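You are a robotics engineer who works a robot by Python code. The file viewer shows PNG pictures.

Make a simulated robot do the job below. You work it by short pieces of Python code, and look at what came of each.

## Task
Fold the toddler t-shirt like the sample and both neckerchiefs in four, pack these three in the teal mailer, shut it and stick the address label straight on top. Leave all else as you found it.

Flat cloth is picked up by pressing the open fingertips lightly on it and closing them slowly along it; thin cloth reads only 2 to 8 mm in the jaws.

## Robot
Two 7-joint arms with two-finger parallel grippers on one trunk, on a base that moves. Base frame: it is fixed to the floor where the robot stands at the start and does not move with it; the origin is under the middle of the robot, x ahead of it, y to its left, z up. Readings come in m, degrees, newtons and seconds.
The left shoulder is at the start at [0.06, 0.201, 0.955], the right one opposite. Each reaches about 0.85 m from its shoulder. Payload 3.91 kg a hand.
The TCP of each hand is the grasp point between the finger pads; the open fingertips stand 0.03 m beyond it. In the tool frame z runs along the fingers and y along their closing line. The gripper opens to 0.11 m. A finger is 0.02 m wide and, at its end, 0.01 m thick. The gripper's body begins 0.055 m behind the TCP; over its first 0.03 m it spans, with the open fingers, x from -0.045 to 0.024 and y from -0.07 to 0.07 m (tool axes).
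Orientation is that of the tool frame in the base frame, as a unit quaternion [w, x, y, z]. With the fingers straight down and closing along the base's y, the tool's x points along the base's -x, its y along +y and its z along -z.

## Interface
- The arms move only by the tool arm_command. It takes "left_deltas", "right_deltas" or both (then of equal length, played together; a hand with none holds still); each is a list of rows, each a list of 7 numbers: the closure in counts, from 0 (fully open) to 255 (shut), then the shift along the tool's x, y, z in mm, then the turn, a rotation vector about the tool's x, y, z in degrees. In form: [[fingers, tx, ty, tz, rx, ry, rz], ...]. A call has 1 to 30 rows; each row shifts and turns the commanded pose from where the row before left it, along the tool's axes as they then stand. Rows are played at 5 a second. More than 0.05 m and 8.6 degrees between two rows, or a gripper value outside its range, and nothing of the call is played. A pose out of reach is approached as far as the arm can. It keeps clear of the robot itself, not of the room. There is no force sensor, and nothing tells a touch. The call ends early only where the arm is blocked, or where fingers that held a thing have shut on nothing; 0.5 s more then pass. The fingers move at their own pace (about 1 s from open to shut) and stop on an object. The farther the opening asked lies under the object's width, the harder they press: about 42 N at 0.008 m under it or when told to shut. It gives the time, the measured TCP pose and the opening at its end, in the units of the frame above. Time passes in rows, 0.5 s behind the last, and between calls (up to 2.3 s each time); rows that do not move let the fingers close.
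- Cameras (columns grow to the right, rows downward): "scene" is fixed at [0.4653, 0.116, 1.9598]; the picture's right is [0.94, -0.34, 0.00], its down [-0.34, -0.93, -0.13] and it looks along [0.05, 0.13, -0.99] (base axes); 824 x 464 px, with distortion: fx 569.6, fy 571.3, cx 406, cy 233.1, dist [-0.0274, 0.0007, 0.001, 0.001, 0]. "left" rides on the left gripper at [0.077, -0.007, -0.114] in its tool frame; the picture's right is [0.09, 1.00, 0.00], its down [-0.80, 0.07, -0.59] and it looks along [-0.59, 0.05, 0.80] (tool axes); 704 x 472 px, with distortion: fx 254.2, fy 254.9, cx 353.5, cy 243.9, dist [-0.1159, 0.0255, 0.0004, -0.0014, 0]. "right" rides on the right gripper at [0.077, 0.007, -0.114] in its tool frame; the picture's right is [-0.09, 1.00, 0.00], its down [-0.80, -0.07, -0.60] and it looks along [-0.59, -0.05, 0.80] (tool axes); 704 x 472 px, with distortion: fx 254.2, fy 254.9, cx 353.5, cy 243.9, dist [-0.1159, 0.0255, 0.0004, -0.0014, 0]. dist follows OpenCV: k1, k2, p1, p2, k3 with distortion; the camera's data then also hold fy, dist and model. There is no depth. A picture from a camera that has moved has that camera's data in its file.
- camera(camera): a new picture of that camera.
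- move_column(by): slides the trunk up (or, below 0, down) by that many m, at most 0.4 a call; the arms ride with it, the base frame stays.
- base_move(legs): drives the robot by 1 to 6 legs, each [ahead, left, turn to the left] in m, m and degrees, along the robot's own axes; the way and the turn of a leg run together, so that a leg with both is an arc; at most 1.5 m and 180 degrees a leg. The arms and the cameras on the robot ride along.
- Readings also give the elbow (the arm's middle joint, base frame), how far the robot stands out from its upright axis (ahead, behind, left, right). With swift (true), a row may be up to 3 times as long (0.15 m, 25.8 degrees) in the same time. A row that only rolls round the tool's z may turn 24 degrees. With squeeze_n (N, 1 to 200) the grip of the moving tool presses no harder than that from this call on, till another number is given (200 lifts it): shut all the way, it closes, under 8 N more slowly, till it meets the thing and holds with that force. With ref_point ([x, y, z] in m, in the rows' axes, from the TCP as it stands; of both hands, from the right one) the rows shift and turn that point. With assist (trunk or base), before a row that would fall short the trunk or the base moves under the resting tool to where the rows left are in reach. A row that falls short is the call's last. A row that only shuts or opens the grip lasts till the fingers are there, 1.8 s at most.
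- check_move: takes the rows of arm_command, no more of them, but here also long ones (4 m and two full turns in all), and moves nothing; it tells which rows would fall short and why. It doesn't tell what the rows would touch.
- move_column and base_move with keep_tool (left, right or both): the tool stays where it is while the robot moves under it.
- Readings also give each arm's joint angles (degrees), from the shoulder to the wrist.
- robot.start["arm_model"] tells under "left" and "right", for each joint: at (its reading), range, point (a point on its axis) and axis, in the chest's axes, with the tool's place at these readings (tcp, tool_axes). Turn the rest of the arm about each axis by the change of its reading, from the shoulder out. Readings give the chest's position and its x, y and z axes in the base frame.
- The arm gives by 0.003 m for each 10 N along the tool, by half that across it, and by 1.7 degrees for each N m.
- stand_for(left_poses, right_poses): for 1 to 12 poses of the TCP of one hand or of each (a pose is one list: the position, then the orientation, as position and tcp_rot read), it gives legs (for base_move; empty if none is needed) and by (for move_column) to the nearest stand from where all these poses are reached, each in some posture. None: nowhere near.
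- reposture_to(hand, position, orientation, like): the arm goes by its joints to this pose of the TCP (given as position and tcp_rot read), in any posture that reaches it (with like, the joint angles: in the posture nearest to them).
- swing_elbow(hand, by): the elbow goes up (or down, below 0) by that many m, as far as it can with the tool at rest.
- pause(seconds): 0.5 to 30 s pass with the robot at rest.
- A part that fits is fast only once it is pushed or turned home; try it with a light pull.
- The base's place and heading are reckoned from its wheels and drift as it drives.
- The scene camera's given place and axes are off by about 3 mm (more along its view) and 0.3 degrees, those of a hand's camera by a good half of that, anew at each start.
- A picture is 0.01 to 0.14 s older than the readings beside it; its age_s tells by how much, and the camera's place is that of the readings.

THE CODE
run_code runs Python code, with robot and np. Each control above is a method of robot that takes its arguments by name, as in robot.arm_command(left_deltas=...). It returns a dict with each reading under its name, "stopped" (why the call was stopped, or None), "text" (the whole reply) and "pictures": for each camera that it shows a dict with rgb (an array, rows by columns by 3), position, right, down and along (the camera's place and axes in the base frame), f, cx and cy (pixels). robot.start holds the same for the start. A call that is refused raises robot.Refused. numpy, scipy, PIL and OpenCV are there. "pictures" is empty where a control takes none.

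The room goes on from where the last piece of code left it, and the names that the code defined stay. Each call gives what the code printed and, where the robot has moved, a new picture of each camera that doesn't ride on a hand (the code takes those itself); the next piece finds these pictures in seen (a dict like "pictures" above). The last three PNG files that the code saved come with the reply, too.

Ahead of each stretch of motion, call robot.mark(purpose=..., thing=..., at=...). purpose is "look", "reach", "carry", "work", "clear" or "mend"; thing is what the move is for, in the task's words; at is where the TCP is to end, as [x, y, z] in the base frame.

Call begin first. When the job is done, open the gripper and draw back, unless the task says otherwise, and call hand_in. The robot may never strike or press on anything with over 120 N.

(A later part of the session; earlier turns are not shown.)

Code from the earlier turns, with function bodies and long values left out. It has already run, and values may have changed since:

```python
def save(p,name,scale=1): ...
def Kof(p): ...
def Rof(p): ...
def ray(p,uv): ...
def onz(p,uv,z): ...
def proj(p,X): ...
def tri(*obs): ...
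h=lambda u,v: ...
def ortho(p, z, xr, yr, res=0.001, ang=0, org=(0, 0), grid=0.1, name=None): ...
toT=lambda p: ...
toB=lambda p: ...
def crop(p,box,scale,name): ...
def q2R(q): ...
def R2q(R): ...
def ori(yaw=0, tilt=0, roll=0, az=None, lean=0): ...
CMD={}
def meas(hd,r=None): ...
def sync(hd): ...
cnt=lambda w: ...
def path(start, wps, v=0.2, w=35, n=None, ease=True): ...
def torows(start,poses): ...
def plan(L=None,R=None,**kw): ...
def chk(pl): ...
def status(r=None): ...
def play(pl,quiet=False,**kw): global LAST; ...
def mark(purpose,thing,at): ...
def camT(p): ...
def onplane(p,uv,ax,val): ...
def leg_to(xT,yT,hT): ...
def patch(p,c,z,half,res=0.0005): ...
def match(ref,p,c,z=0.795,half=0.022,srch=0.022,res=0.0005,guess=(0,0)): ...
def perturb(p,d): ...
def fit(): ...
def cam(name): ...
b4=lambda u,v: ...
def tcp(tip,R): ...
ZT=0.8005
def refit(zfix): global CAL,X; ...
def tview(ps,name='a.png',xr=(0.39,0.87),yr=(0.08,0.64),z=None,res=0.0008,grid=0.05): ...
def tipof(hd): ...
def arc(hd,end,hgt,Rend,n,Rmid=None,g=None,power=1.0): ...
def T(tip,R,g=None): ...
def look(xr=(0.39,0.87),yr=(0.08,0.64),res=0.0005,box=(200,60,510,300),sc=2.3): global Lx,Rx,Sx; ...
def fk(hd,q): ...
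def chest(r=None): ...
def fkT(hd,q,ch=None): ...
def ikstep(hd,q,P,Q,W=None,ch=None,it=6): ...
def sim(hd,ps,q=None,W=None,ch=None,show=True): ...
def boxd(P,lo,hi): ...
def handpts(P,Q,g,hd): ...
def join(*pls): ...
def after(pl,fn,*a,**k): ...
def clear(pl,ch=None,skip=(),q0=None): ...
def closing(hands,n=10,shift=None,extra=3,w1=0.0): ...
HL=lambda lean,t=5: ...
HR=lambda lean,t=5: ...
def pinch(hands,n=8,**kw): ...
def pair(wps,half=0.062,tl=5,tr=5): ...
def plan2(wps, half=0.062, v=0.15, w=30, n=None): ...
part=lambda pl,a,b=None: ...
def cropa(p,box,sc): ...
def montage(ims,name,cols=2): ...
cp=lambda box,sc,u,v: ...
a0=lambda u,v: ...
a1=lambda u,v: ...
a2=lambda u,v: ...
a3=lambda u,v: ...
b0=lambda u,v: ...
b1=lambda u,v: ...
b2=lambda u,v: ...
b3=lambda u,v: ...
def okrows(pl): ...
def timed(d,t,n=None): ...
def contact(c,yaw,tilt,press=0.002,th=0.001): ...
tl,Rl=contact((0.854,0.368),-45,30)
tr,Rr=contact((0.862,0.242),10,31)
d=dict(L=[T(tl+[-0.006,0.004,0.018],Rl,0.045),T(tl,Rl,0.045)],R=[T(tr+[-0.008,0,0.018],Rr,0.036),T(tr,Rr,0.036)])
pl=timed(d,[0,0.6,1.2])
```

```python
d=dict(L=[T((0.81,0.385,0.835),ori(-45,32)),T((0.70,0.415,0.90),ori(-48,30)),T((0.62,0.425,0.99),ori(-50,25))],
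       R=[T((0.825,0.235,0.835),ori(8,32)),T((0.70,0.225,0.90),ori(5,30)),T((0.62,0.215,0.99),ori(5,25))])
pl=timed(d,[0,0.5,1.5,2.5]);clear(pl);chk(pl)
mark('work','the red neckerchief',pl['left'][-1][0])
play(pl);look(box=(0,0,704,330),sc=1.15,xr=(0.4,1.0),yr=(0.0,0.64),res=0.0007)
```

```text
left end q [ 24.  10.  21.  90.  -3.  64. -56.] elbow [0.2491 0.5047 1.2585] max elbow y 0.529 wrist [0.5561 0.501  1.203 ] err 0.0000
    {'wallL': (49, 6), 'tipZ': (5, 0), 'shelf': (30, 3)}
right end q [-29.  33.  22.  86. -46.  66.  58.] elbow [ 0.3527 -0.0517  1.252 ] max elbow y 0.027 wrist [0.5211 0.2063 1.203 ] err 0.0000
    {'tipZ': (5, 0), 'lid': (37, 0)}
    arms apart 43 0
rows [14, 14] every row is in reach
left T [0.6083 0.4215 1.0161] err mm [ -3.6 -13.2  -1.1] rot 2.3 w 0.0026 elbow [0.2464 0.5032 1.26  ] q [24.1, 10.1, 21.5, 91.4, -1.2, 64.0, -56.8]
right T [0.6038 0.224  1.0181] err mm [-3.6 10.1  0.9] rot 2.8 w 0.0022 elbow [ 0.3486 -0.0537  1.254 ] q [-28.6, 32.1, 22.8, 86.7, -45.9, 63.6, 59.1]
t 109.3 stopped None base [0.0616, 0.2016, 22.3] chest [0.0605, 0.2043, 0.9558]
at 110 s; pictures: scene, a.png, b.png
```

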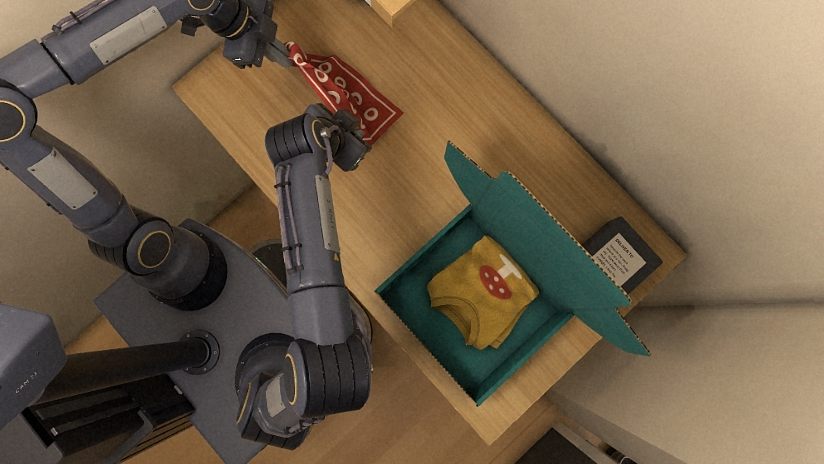

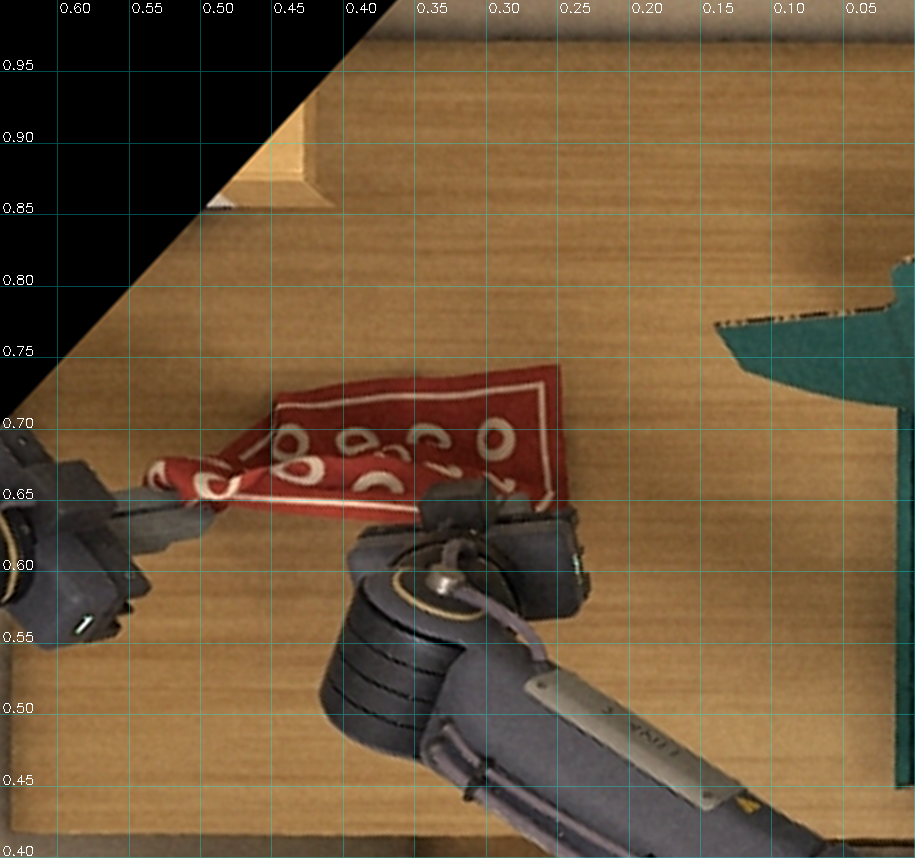

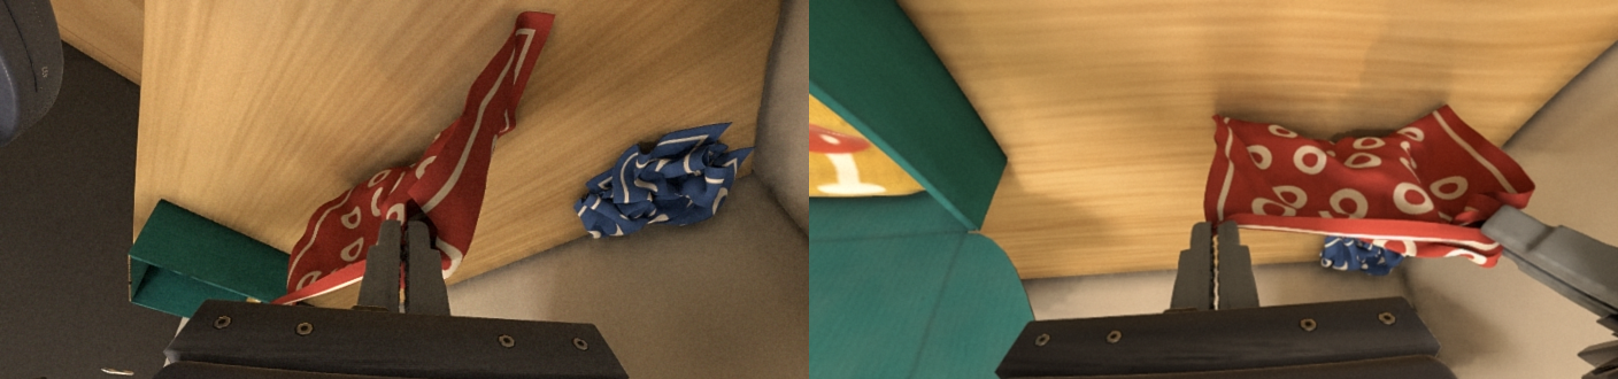

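```python
d=dict(L=[T((0.617,0.411,0.995),ori(-50,25))],R=[T((0.617,0.230,0.995),ori(5,25))])
play(timed(d,[0,0.5]))
Sx=cam('scene');Lx=cam('left');Rx=cam('right')
crop(Sx,(260,20,420,160),7,'a.png');crop(Lx,(220,0,520,290),4,'b.png');crop(Rx,(320,60,660,270),4,'c.png')
```

```text
left T [0.6058 0.4164 1.0214] err mm [-3.  -4.4 -0.8] rot 0.8 w 0.0026 elbow [0.2421 0.5006 1.262 ] q [22.8, 9.1, 21.6, 92.0, -2.8, 63.8, -54.0]
right T [0.6023 0.2307 1.0218] err mm [-2.   1.8 -0.4] rot 1.2 w 0.0016 elbow [ 0.3514 -0.044   1.253 ] q [-30.5, 33.4, 22.4, 84.4, -46.2, 66.6, 59.6]
t 111.0 stopped None base [0.0616, 0.2016, 22.3] chest [0.0605, 0.2043, 0.9558]
at 111 s; pictures: scene, a.png, b.png, c.png
```

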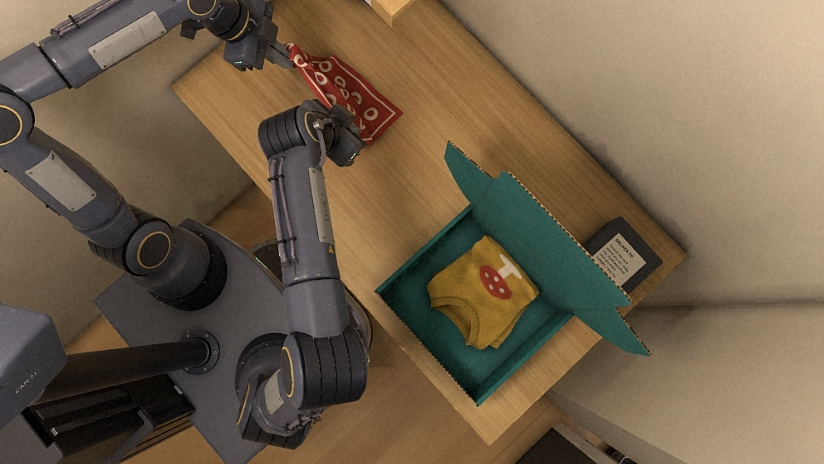

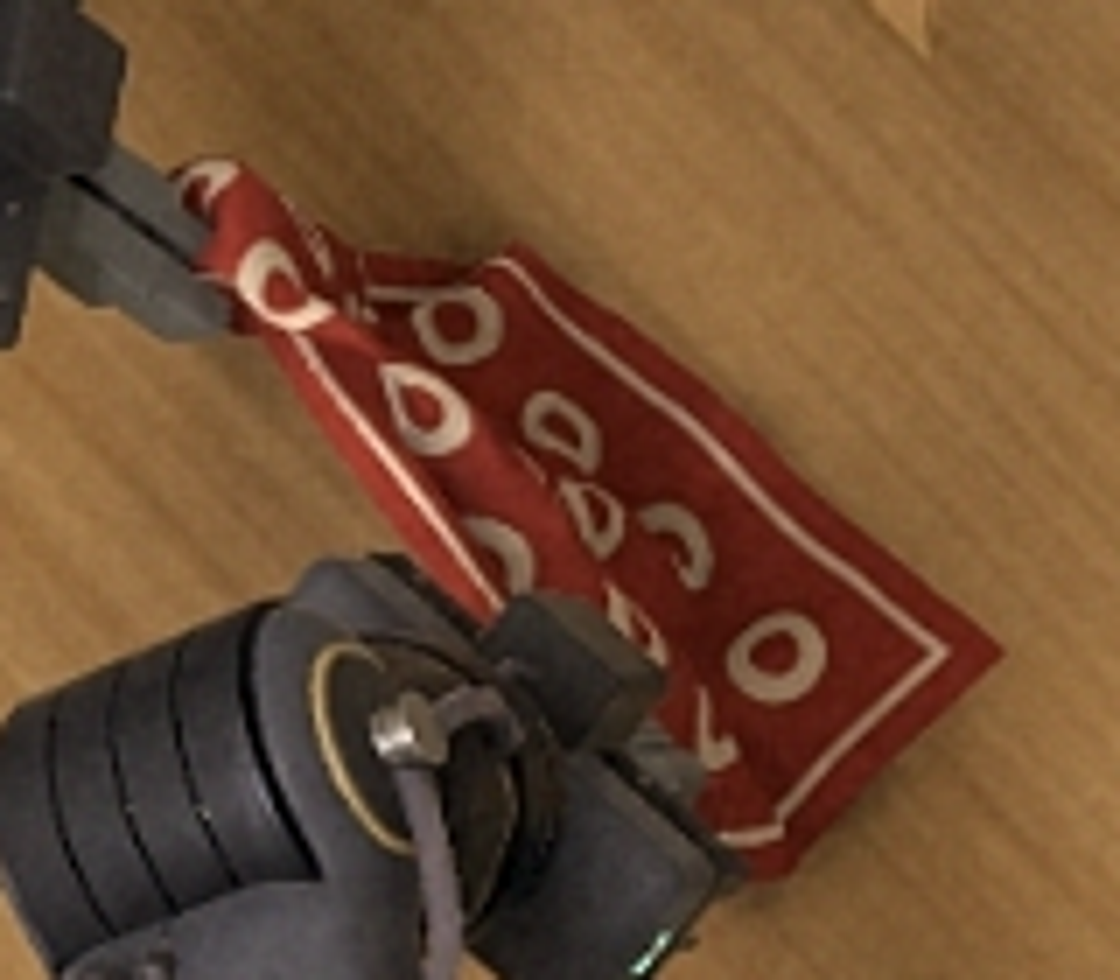

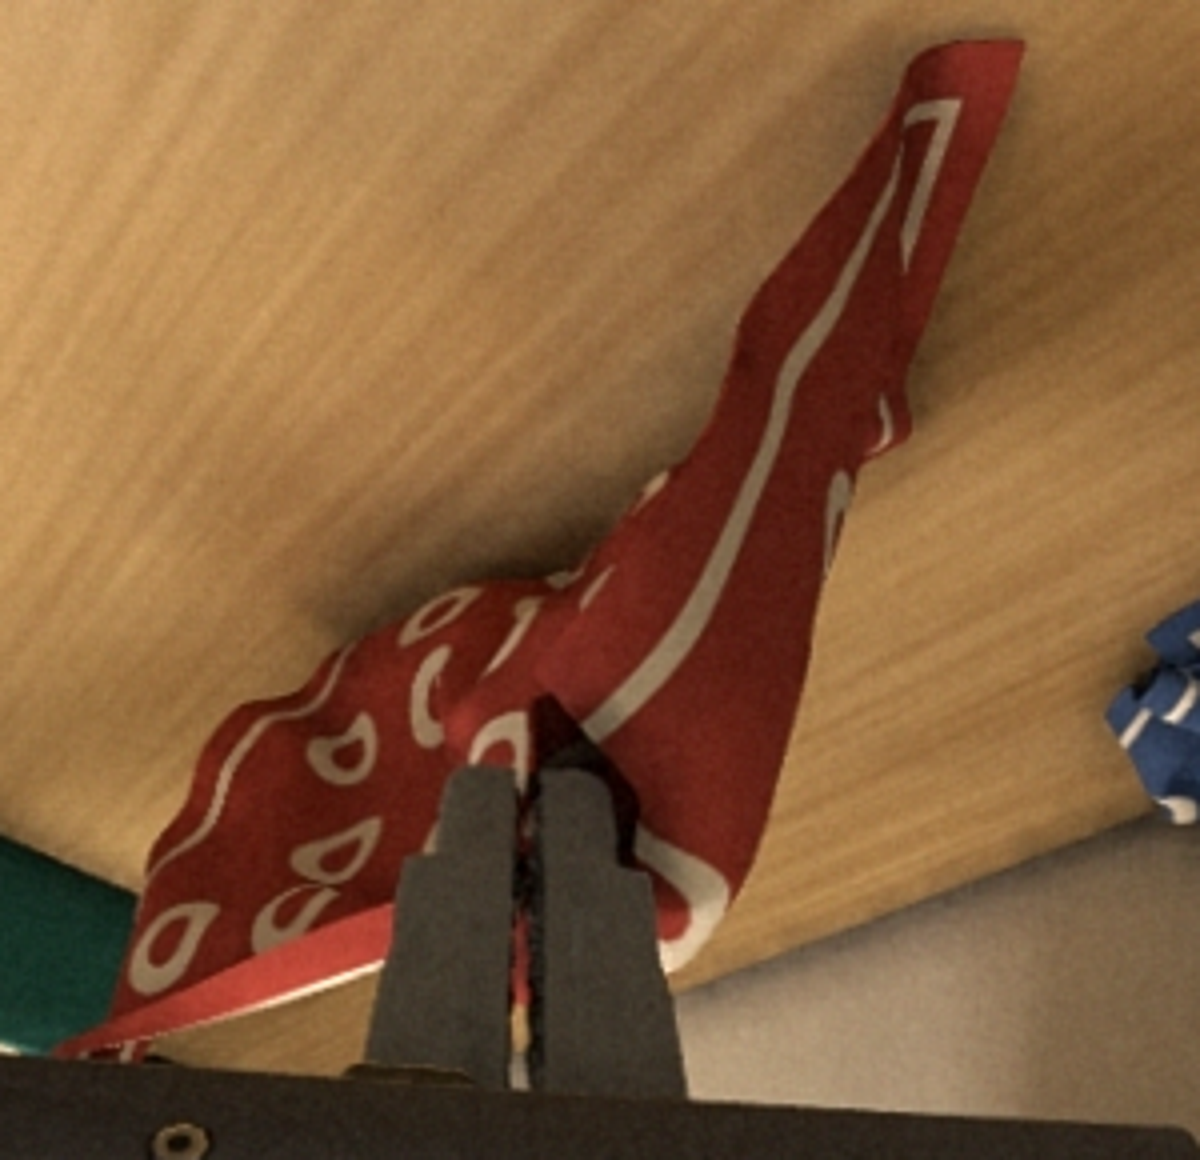

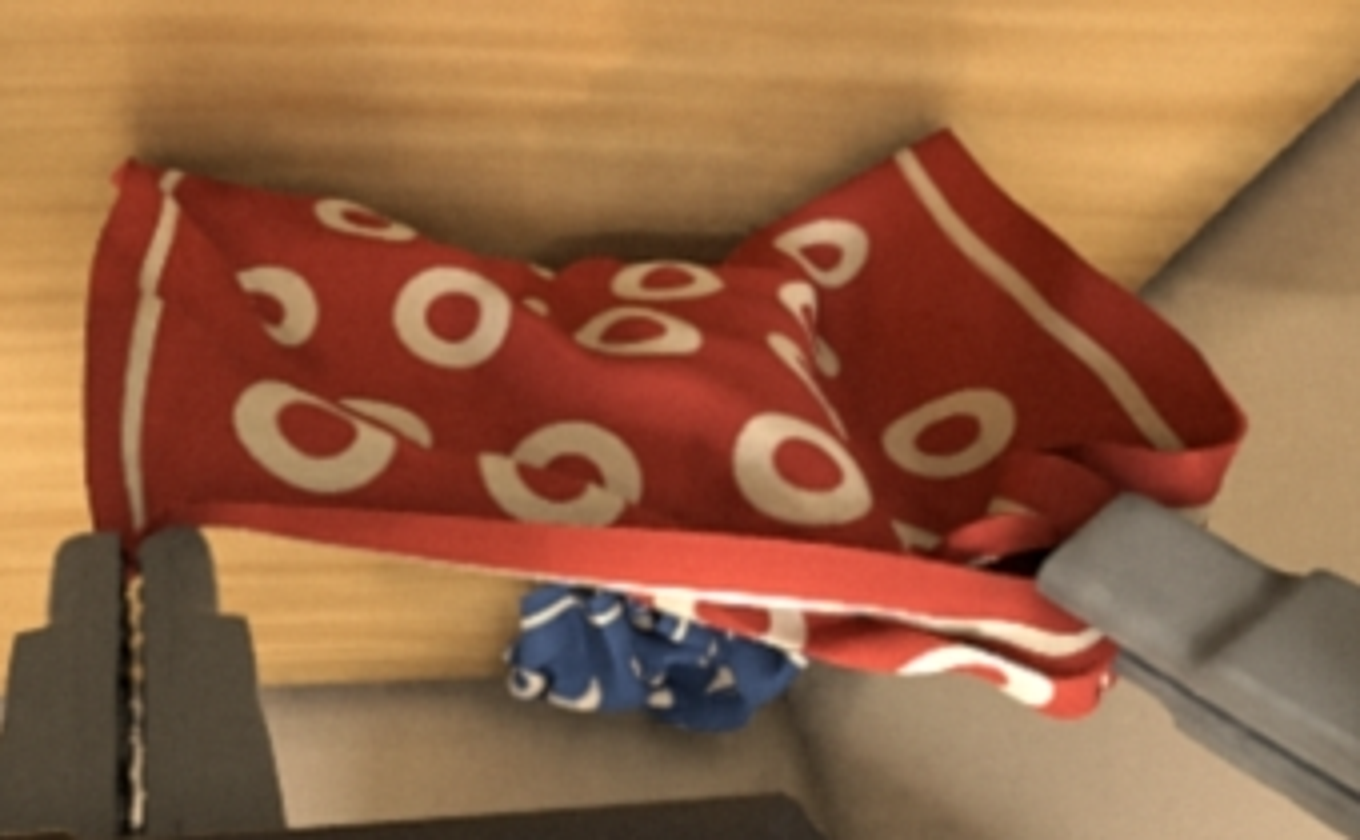

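```python
print(onz(Lx,cp((220,0),4,1024,40),ZT+0.003),onz(Sx,cp((260,20),7,1003,653),ZT+0.002))
d=dict(L=[T((0.56,0.408,0.91),ori(-50,22)),T((0.505,0.407,ZT+0.014),ori(-55,18))],R=[T((0.56,0.232,0.91),ori(5,18)),T((0.505,0.232,ZT+0.014),ori(5,10))])
p0=timed(d,[0,0.9,1.9])
p1=after(p0,timed,dict(L=[T((0.505,0.409,ZT+0.016),ori(-55,18),0.03),T((0.495,0.44,ZT+0.05),ori(-50,15),0.04)],R=[T((0.505,0.232,ZT+0.014),ori(5,10)),T((0.505,0.232,ZT+0.0141),ori(5,10))]),[0,0.8,1.5])
pl=join(p0,p1);clear(pl);chk(pl)
mark('mend','the red neckerchief',pl['left'][-1][0])
play(pl);look(box=(100,30,604,300),sc=1.6,xr=(0.4,0.85),yr=(0.12,0.6),res=0.0005)
tview([Lx,Rx],'c.png',xr=(0.44,0.82),yr=(0.18,0.58),res=0.00055,z=ZT+0.002,grid=0.05)
```

```text
[0.6533 0.5156 0.8035] [0.7442 0.2491 0.8025]
left end q [ 29.   3.  15. 122. -10.  43. -60.] elbow [0.21   0.4923 1.2695] max elbow y 0.509 wrist [0.4559 0.4866 1.0775] err 0.0000
    {'tipZ': (11, 10)}
right end q [-30.  43.  20. 106. -46.  51.  75.] elbow [ 0.3891 -0.0125  1.2294] max elbow y -0.012 wrist [0.4643 0.2284 1.046 ] err 0.0000
    {'tipZ': (12, 10)}
    arms apart 74 9
rows [20, 20] every row is in reach
left T [0.4891 0.4453 0.8787] err mm [-0.9 -0.6 -0.8] rot 0.6 w 0.0403 elbow [0.2062 0.4894 1.269 ] q [28.5, 2.6, 13.8, 123.1, -8.8, 42.7, -60.6]
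right T [0.499  0.2311 0.8427] err mm [-0.8 -0.5 -1.4] rot 0.3 w 0.0016 elbow [ 0.3897 -0.0165  1.228 ] q [-29.6, 42.4, 21.2, 106.9, -46.6, 50.8, 75.6]
t 116.0 stopped None base [0.0616, 0.2016, 22.3] chest [0.0602, 0.2042, 0.9544]
at 116 s; pictures: scene, a.png, b.png, c.png
```

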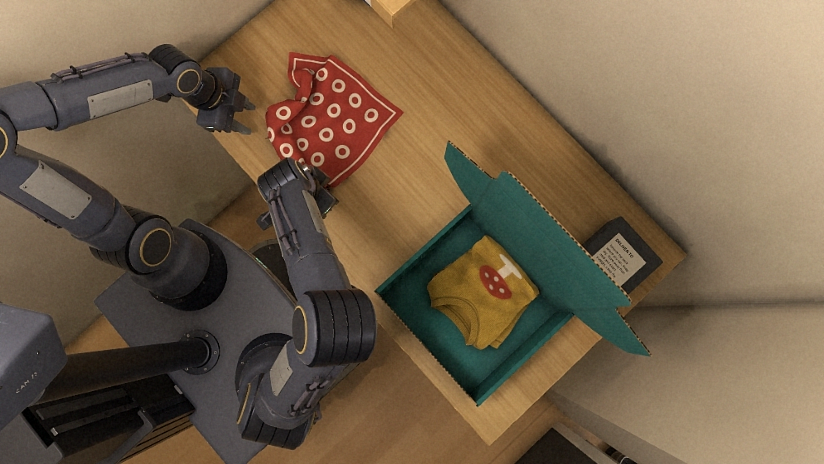

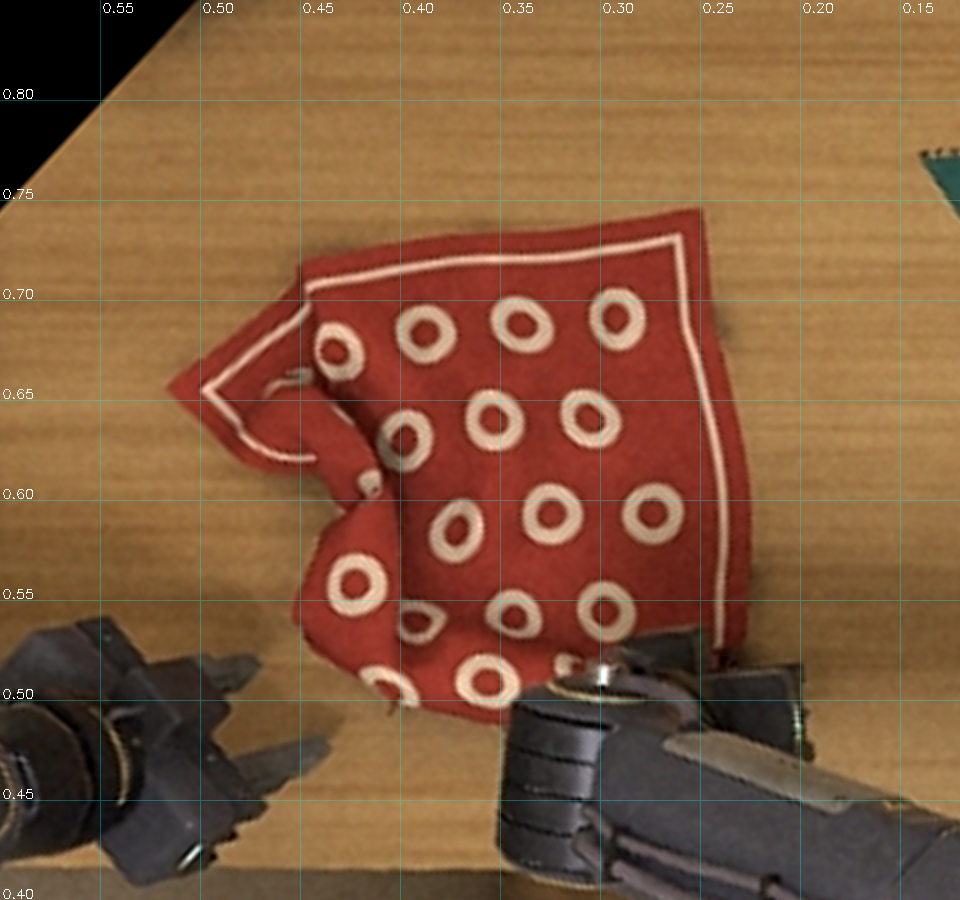

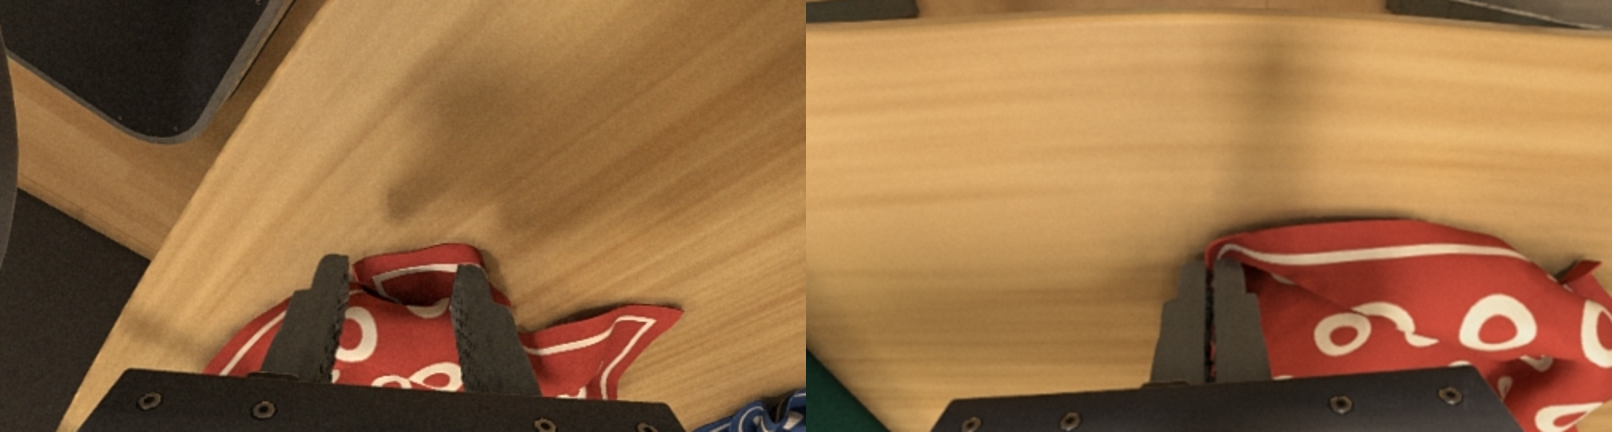

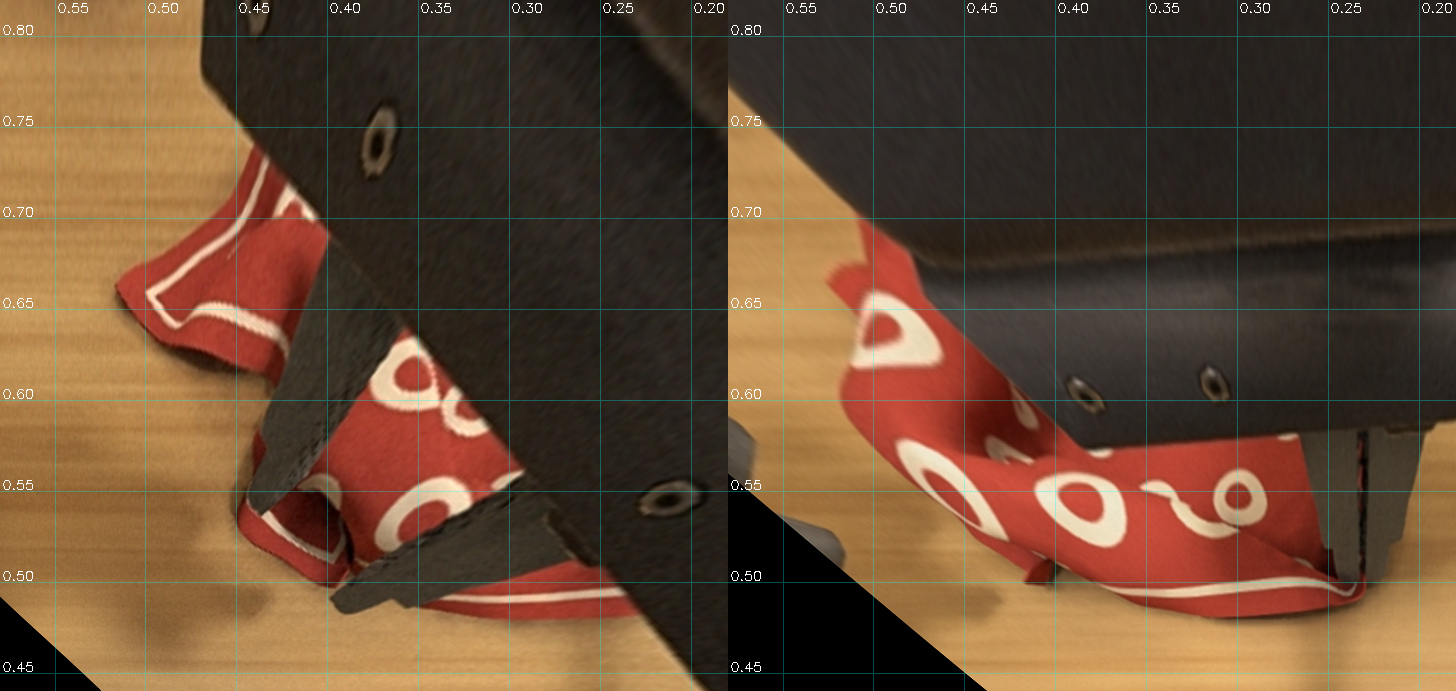

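```python
tl,Rl=contact((0.724,0.263),0,12)
d=dict(L=[T((0.58,0.40,ZT+0.09),ori(-30,14),0.038),T((0.71,0.28,ZT+0.055),ori(-3,13),0.036),T(tl+[0,0,0.02],Rl,0.036),T(tl,Rl,0.036)])
pl=timed(d,[0,0.7,1.7,2.1,2.6]);clear(pl);chk(pl)
mark('reach','the red neckerchief',pl['left'][-1][0])
play(pl);Lx=cam('left');crop(Lx,(230,100,480,290),4,'b.png')
```

```text
left end q [-10.  49.   7.  77. -36.  52.  34.] elbow [0.4454 0.4015 1.1755] max elbow y 0.498 wrist [0.6849 0.2629 1.0314] err 0.0000
    {'tipZ': (-1, 13), 'shelf': (38, 9)}
    arms apart 53 6
rows [14] every row is in reach
left T [0.7268 0.2618 0.8327] err mm [-0.8 -1.2  1.8] rot 0.3 w 0.0374 elbow [0.4437 0.4043 1.178 ] q [-9.3, 48.8, 8.4, 77.7, -37.1, 52.1, 35.3]
right T [0.499  0.2305 0.8428] err mm [-0.8 -1.  -1.3] rot 0.3 w 0.0016 elbow [ 0.3887 -0.0161  1.228 ] q [-29.7, 42.3, 21.2, 107.0, -46.7, 50.7, 75.8]
t 118.9 stopped None base [0.0616, 0.2015, 22.3] chest [0.061, 0.204, 0.9547]
at 119 s; pictures: scene, b.png
```

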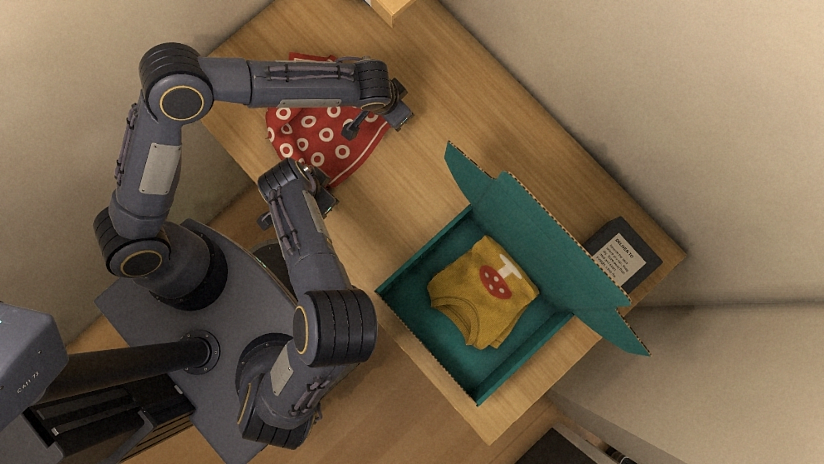

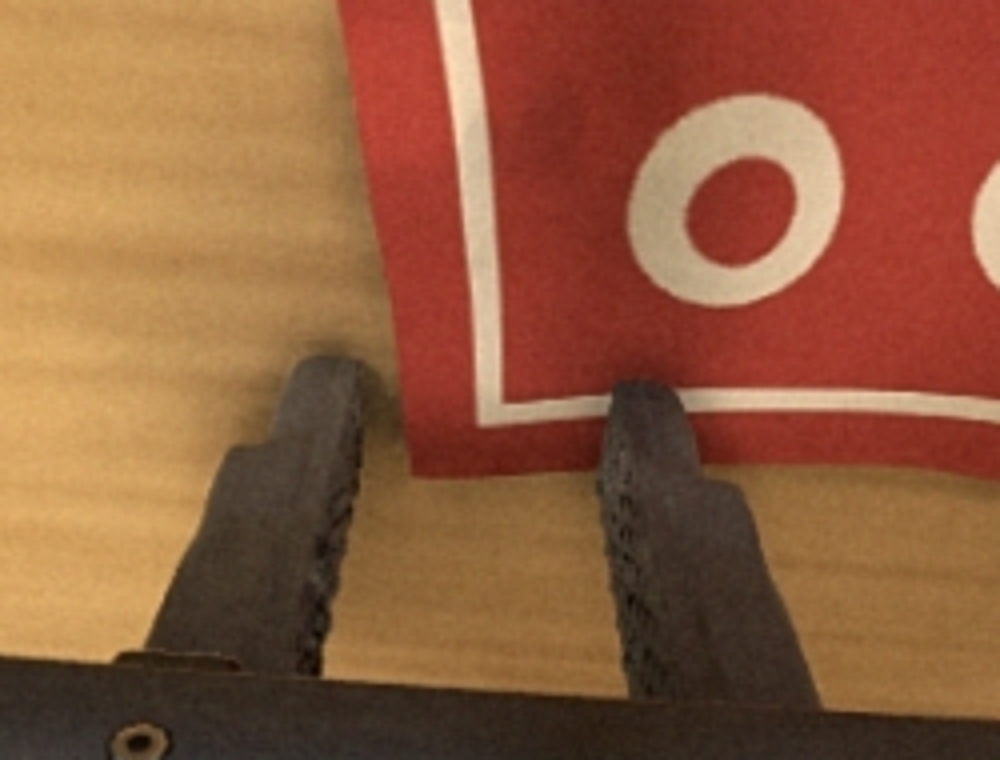

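```python
mark('work','the red neckerchief',CMD['left'][0])
pinch(['left'],n=7)
d=dict(L=[T((0.728,0.268,0.85),ori(0,16)),T((0.715,0.32,0.97),ori(0,24)),T((0.71,0.39,1.095),ori(0,28))],
       R=[T((0.495,0.245,0.855),ori(3,8)),T((0.475,0.315,0.97),ori(0,2)),T((0.468,0.39,1.095),ori(0,0))])
pl=timed(d,[0,0.5,1.4,2.4]);clear(pl);chk(pl)
```

```text
left T [0.7277 0.2623 0.8326] err mm [ 0.1 -0.7  1.3] rot 0.5 w 0.0022 elbow [0.4433 0.4034 1.178 ] q [-9.3, 48.9, 8.2, 77.7, -37.1, 52.0, 35.4]
right T [0.4991 0.2305 0.8427] err mm [-0.7 -1.  -1.4] rot 0.3 w 0.0016 elbow [ 0.3887 -0.0161  1.228 ] q [-29.7, 42.3, 21.2, 107.0, -46.7, 50.7, 75.7]
t 127.3 stopped None base [0.0616, 0.2015, 22.3] chest [0.0609, 0.2039, 0.9547]
left end q [ -5.  19.  12.  69. -31.  71.  15.] elbow [0.3008 0.468  1.2587] max elbow y 0.468 wrist [0.5997 0.3899 1.3025] err 0.0000
    {'tipZ': (9, 0), 'shelf': (36, 8)}
right end q [-56.  59.  28.  28. -32. 115.  66.] elbow [0.3543 0.13   1.2003] max elbow y 0.130 wrist [0.468 0.39  1.33 ] err 0.0000
    {'tipZ': (20, 0)}
    arms apart -42 12
rows [13, 13] right hand would fall short: row 12, 13 (row 12: the arm would meet the other arm; short by 0.008 m and 0.0 degrees; no clear posture reaches the last pose from here; it does with the base 0.0 m ahead and 0.1 to the left and the trunk moved by 0.15; with assist the robot looks for a place from which the rows are in reach)
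at 127 s; pictures: scene
```

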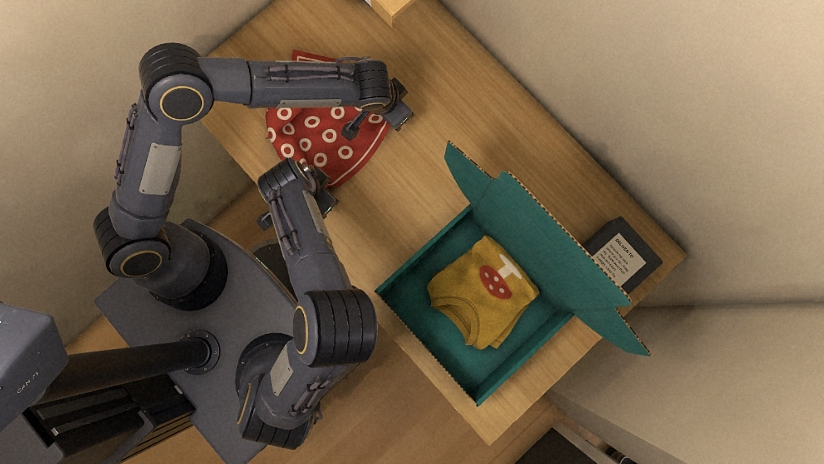

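```python
d=dict(L=[T((0.728,0.268,0.85),ori(0,16)),T((0.717,0.32,0.97),ori(0,22,-6)),T((0.712,0.375,1.095),ori(0,25,-10))],
       R=[T((0.495,0.245,0.855),ori(3,8,6)),T((0.477,0.315,0.97),ori(0,4,22)),T((0.47,0.375,1.095),ori(0,2,36))])
pl=timed(d,[0,0.5,1.4,2.4]);clear(pl);chk(pl)
```

```text
left end q [  2.  21.  18.  64. -21.  74.   9.] elbow [0.3136 0.4786 1.25  ] max elbow y 0.479 wrist [0.6142 0.4157 1.3048] err 0.0000
    {'tipZ': (9, 0), 'shelf': (29, 8)}
right end q [-27.  33.  43.  78. -18.  62.  67.] elbow [ 0.3569 -0.0542  1.2492] max elbow y -0.021 wrist [0.4634 0.2369 1.285 ] err 0.0000
    {'tipZ': (20, 0)}
    arms apart 52 12
rows [13, 13] every row is in reach
at 127 s; pictures: scene
```

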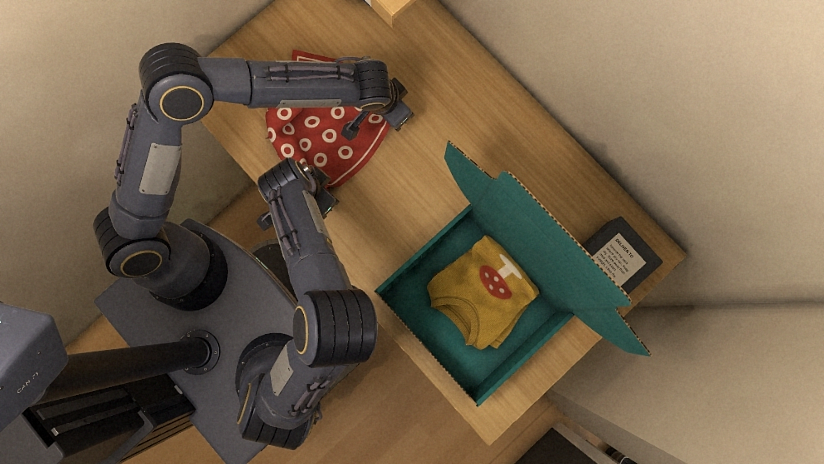

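```python
mark('work','the red neckerchief',pl['left'][-1][0])
play(pl);look(box=(0,0,704,330),sc=1.15,xr=(0.4,0.85),yr=(0.12,0.6),res=0.0006)
```

```text
left T [0.6978 0.3799 1.1213] err mm [-1.7 -0.3 -0.5] rot 0.3 w 0.0022 elbow [0.3101 0.4794 1.251 ] q [2.0, 20.4, 18.4, 65.1, -21.3, 73.7, 10.0]
right T [0.4681 0.3561 1.1181] err mm [-1.1 -1.2 -1.2] rot 0.1 w 0.0013 elbow [ 0.3519 -0.0561  1.251 ] q [-27.3, 32.5, 41.9, 78.2, -17.1, 62.0, 66.8]
t 130.5 stopped None base [0.0616, 0.2015, 22.3] chest [0.0606, 0.2042, 0.9543]
at 131 s; pictures: scene, a.png, b.png
```

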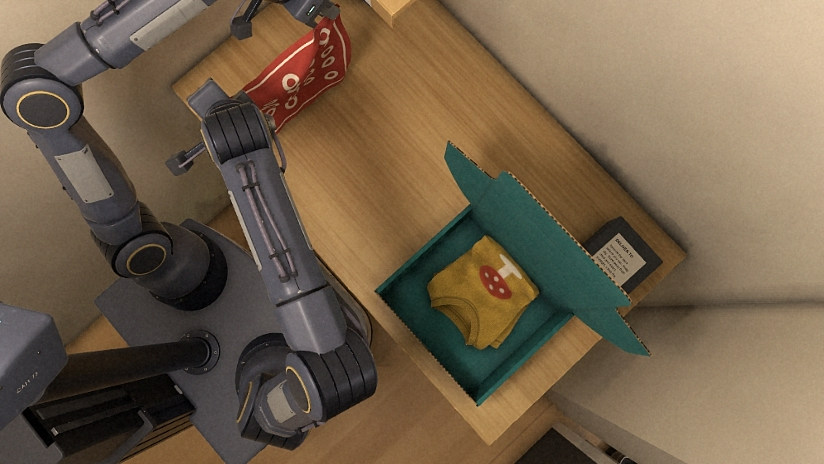

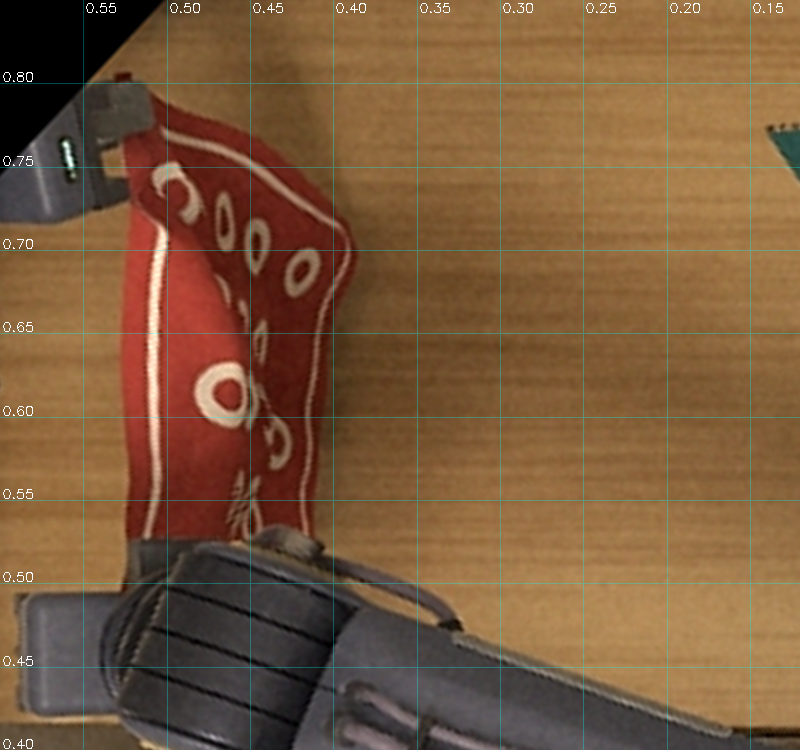

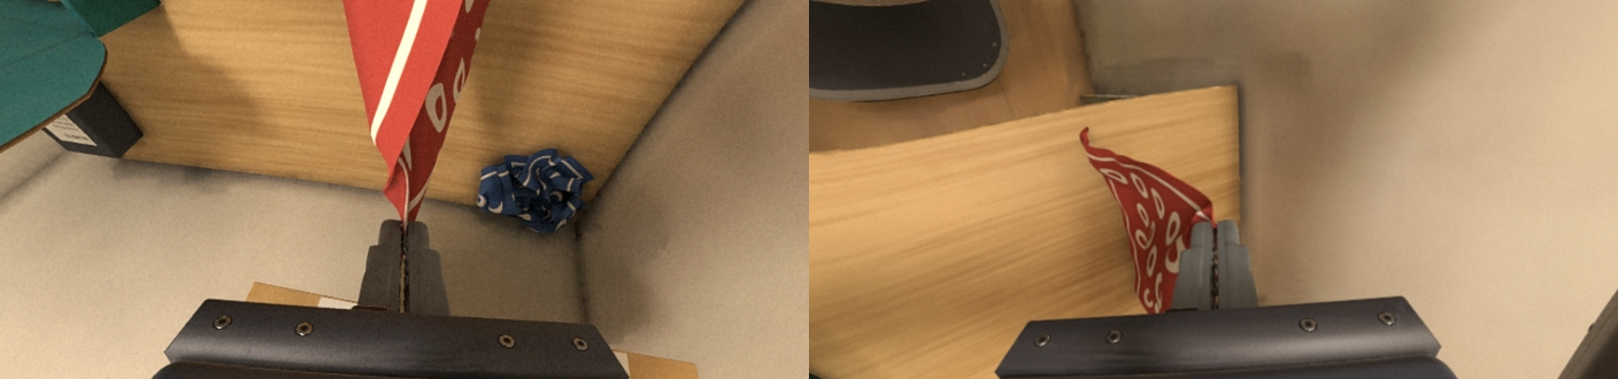

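```python
d=dict(L=[T((0.716,0.362,1.07),ori(0,25,-8)),T((0.718,0.295,0.995),ori(0,22,-2)),T((0.718,0.195,0.922),ori(0,20,0))],
       R=[T((0.459,0.362,1.07),ori(0,2,35)),T((0.456,0.295,0.995),ori(0,1,28)),T((0.456,0.195,0.922),ori(0,0,16))])
pl=timed(d,[0,0.5,1.5,2.7]);clear(pl);chk(pl)
play(pl);look(box=(0,0,704,330),sc=1.15,xr=(0.4,0.85),yr=(0.05,0.55),res=0.0005)
tview([Lx,Rx],'c.png',xr=(0.40,0.80),yr=(0.12,0.50),res=0.00055,z=ZT+0.002,grid=0.05)
```

```text
left end q [-20.  41.  12.  76. -40.  61.  44.] elbow [0.4015 0.3839 1.2194] max elbow y 0.479 wrist [0.6376 0.1949 1.1428] err 0.0000
    {'shelf': (26, 6), 'lid': (38, 14)}
right end q [ -9.  21.  38. 111. -19.  56.  56.] elbow [ 0.3135 -0.125   1.2569] max elbow y -0.056 wrist [0.456  0.1302 1.1479] err 0.0000
    {}
    arms apart 52 0
rows [15, 15] every row is in reach
left T [0.7072 0.1941 0.9504] err mm [-0.6 -0.9  0.2] rot 0.3 w 0.0022 elbow [0.3999 0.3844 1.221 ] q [-19.6, 40.7, 12.3, 76.4, -40.7, 60.5, 44.9]
right T [0.4554 0.186  0.9482] err mm [-0.6 -0.7 -2.6] rot 0.3 w 0.0013 elbow [ 0.3115 -0.126   1.258 ] q [-9.3, 21.2, 37.4, 112.2, -19.0, 54.8, 56.5]
t 137.2 stopped None base [0.0616, 0.2015, 22.3] chest [0.061, 0.2035, 0.9549]
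at 137 s; pictures: scene, a.png, b.png, c.png
```

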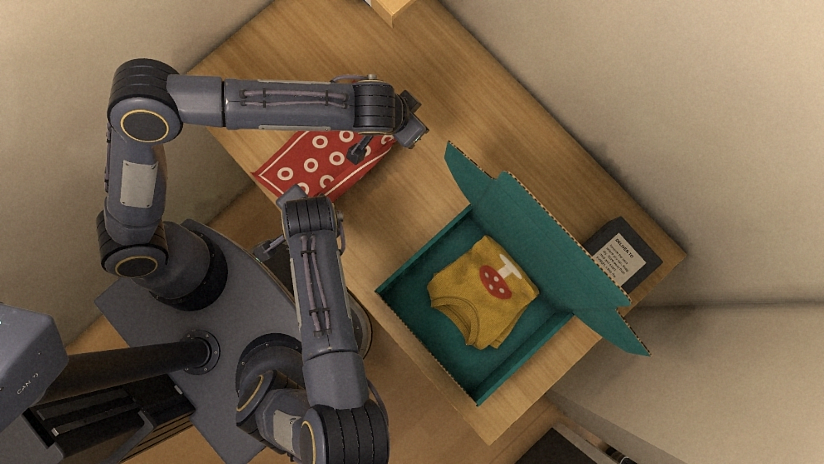

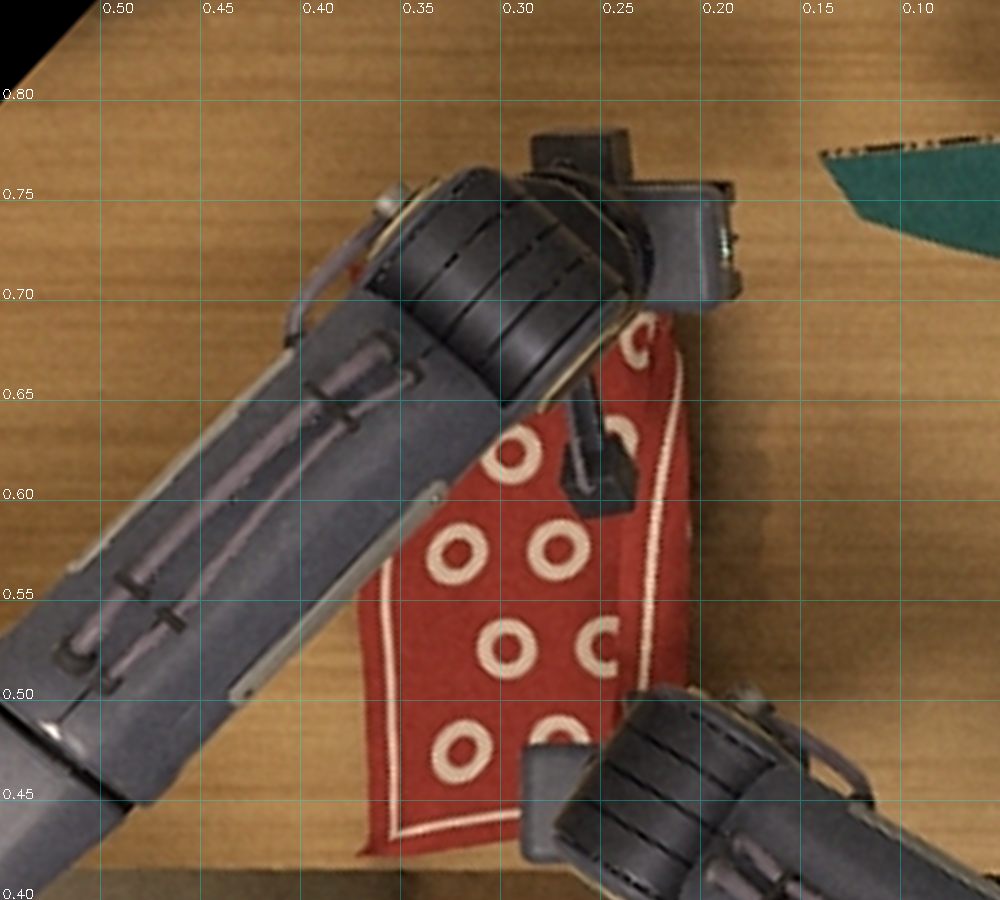

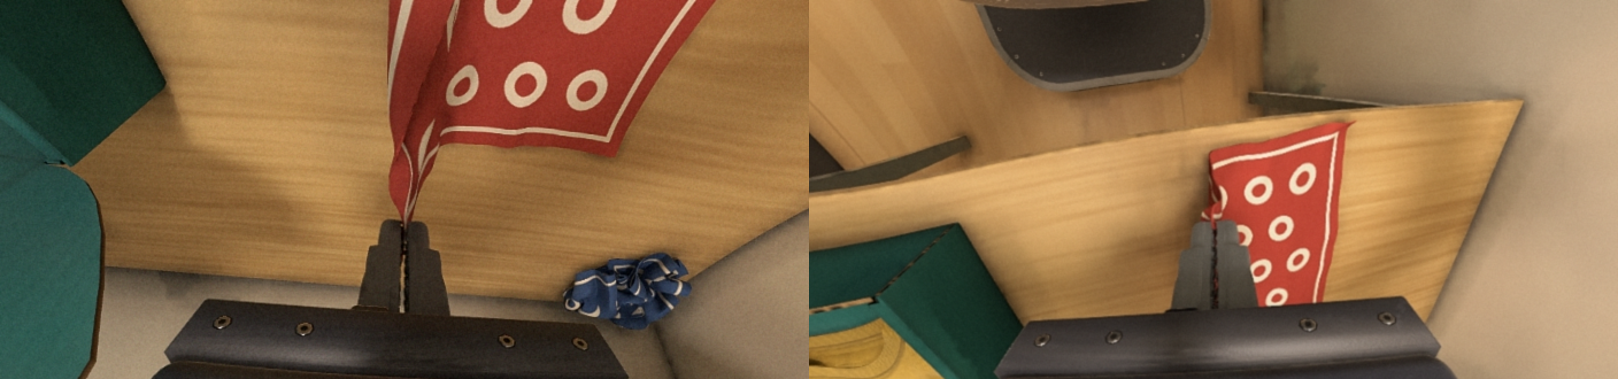

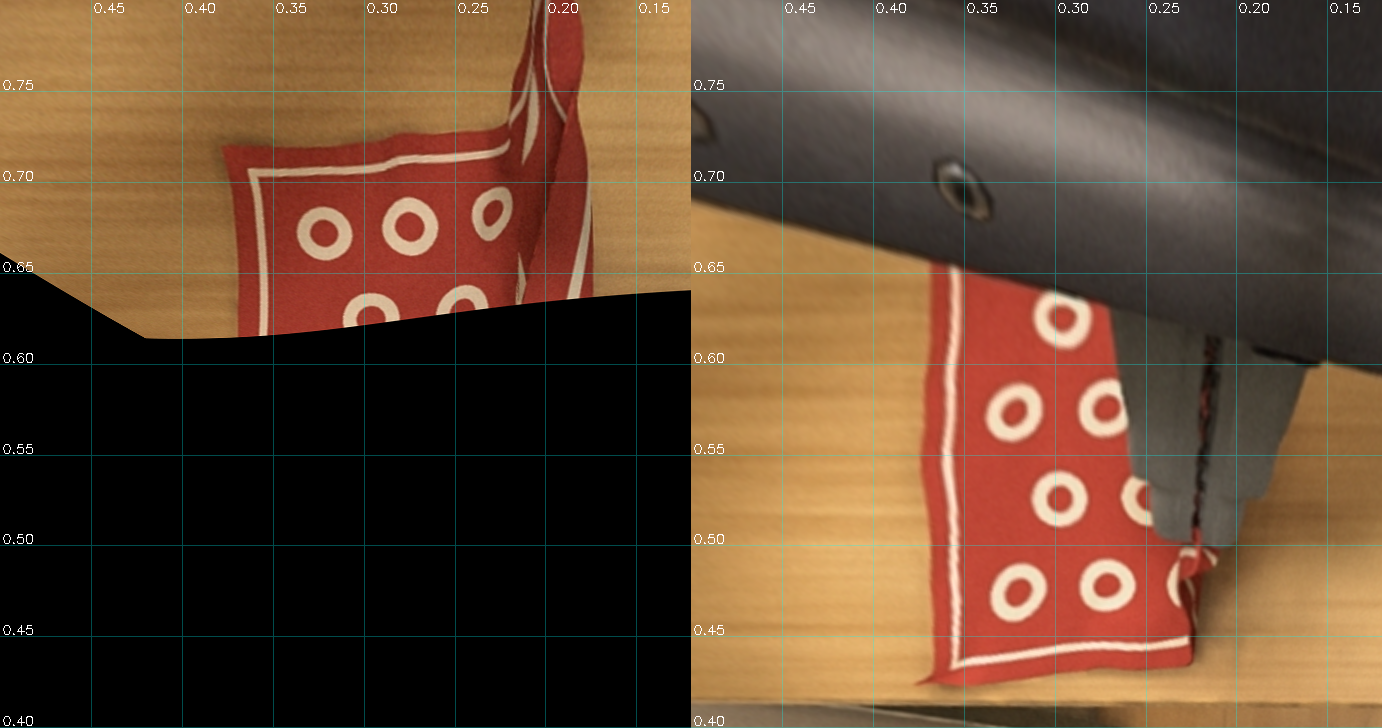

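```python
d=dict(L=[T((0.716,0.243,0.910),ori(0,18,-6)),T((0.712,0.30,0.880),ori(0,14,-18)),T((0.710,0.334,0.842),ori(0,10,-30)),T((0.709,0.345,0.8125),ori(0,8,-36))],
       R=[T((0.448,0.243,0.910),ori(0,0,4)),T((0.440,0.30,0.880),ori(0,0,-14)),T((0.437,0.333,0.842),ori(0,0,-29)),T((0.436,0.343,0.8125),ori(0,0,-36))])
pl=timed(d,[0,0.6,1.3,1.9,2.5]);clear(pl);chk(pl)
mark('work','the red neckerchief',pl['left'][-1][0])
play(pl);look(box=(200,60,510,300),sc=2.5,xr=(0.4,0.78),yr=(0.15,0.50),res=0.0004)
```

```text
left end q [30. 47. 33. 78. -8. 55. -7.] elbow [0.4082 0.562  1.1267] max elbow y 0.562 wrist [0.6825 0.4831 1.0008] err 0.0000
    {'wallL': (16, 13), 'bodyZ': (33, 13), 'tipZ': (5, 13), 'shelf': (43, 7), 'lid': (48, 0)}
right end q [-55.  78.  20.  56. -37. 105.  80.] elbow [0.3813 0.1945 1.113 ] max elbow y 0.194 wrist [0.436  0.4811 1.0026] err 0.0000
    {'bodyZ': (35, 13), 'tipZ': (6, 13)}
    arms apart 10 10
rows [14, 14] every row is in reach
left T [0.7045 0.3632 0.8362] err mm [-1.1  0.6 -0.3] rot 0.5 w 0.0022 elbow [0.4052 0.5615 1.131 ] q [29.9, 46.6, 31.7, 79.0, -6.7, 54.2, -7.9]
right T [0.4362 0.36   0.8356] err mm [ 0.2 -0.6 -1.2] rot 0.5 w 0.0013 elbow [0.3805 0.1914 1.118 ] q [-55.1, 77.3, 19.5, 57.5, -36.8, 103.4, 79.9]
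t 141.1 stopped None base [0.0616, 0.2016, 22.3] chest [0.0604, 0.2052, 0.955]
at 141 s; pictures: scene, a.png, b.png
```

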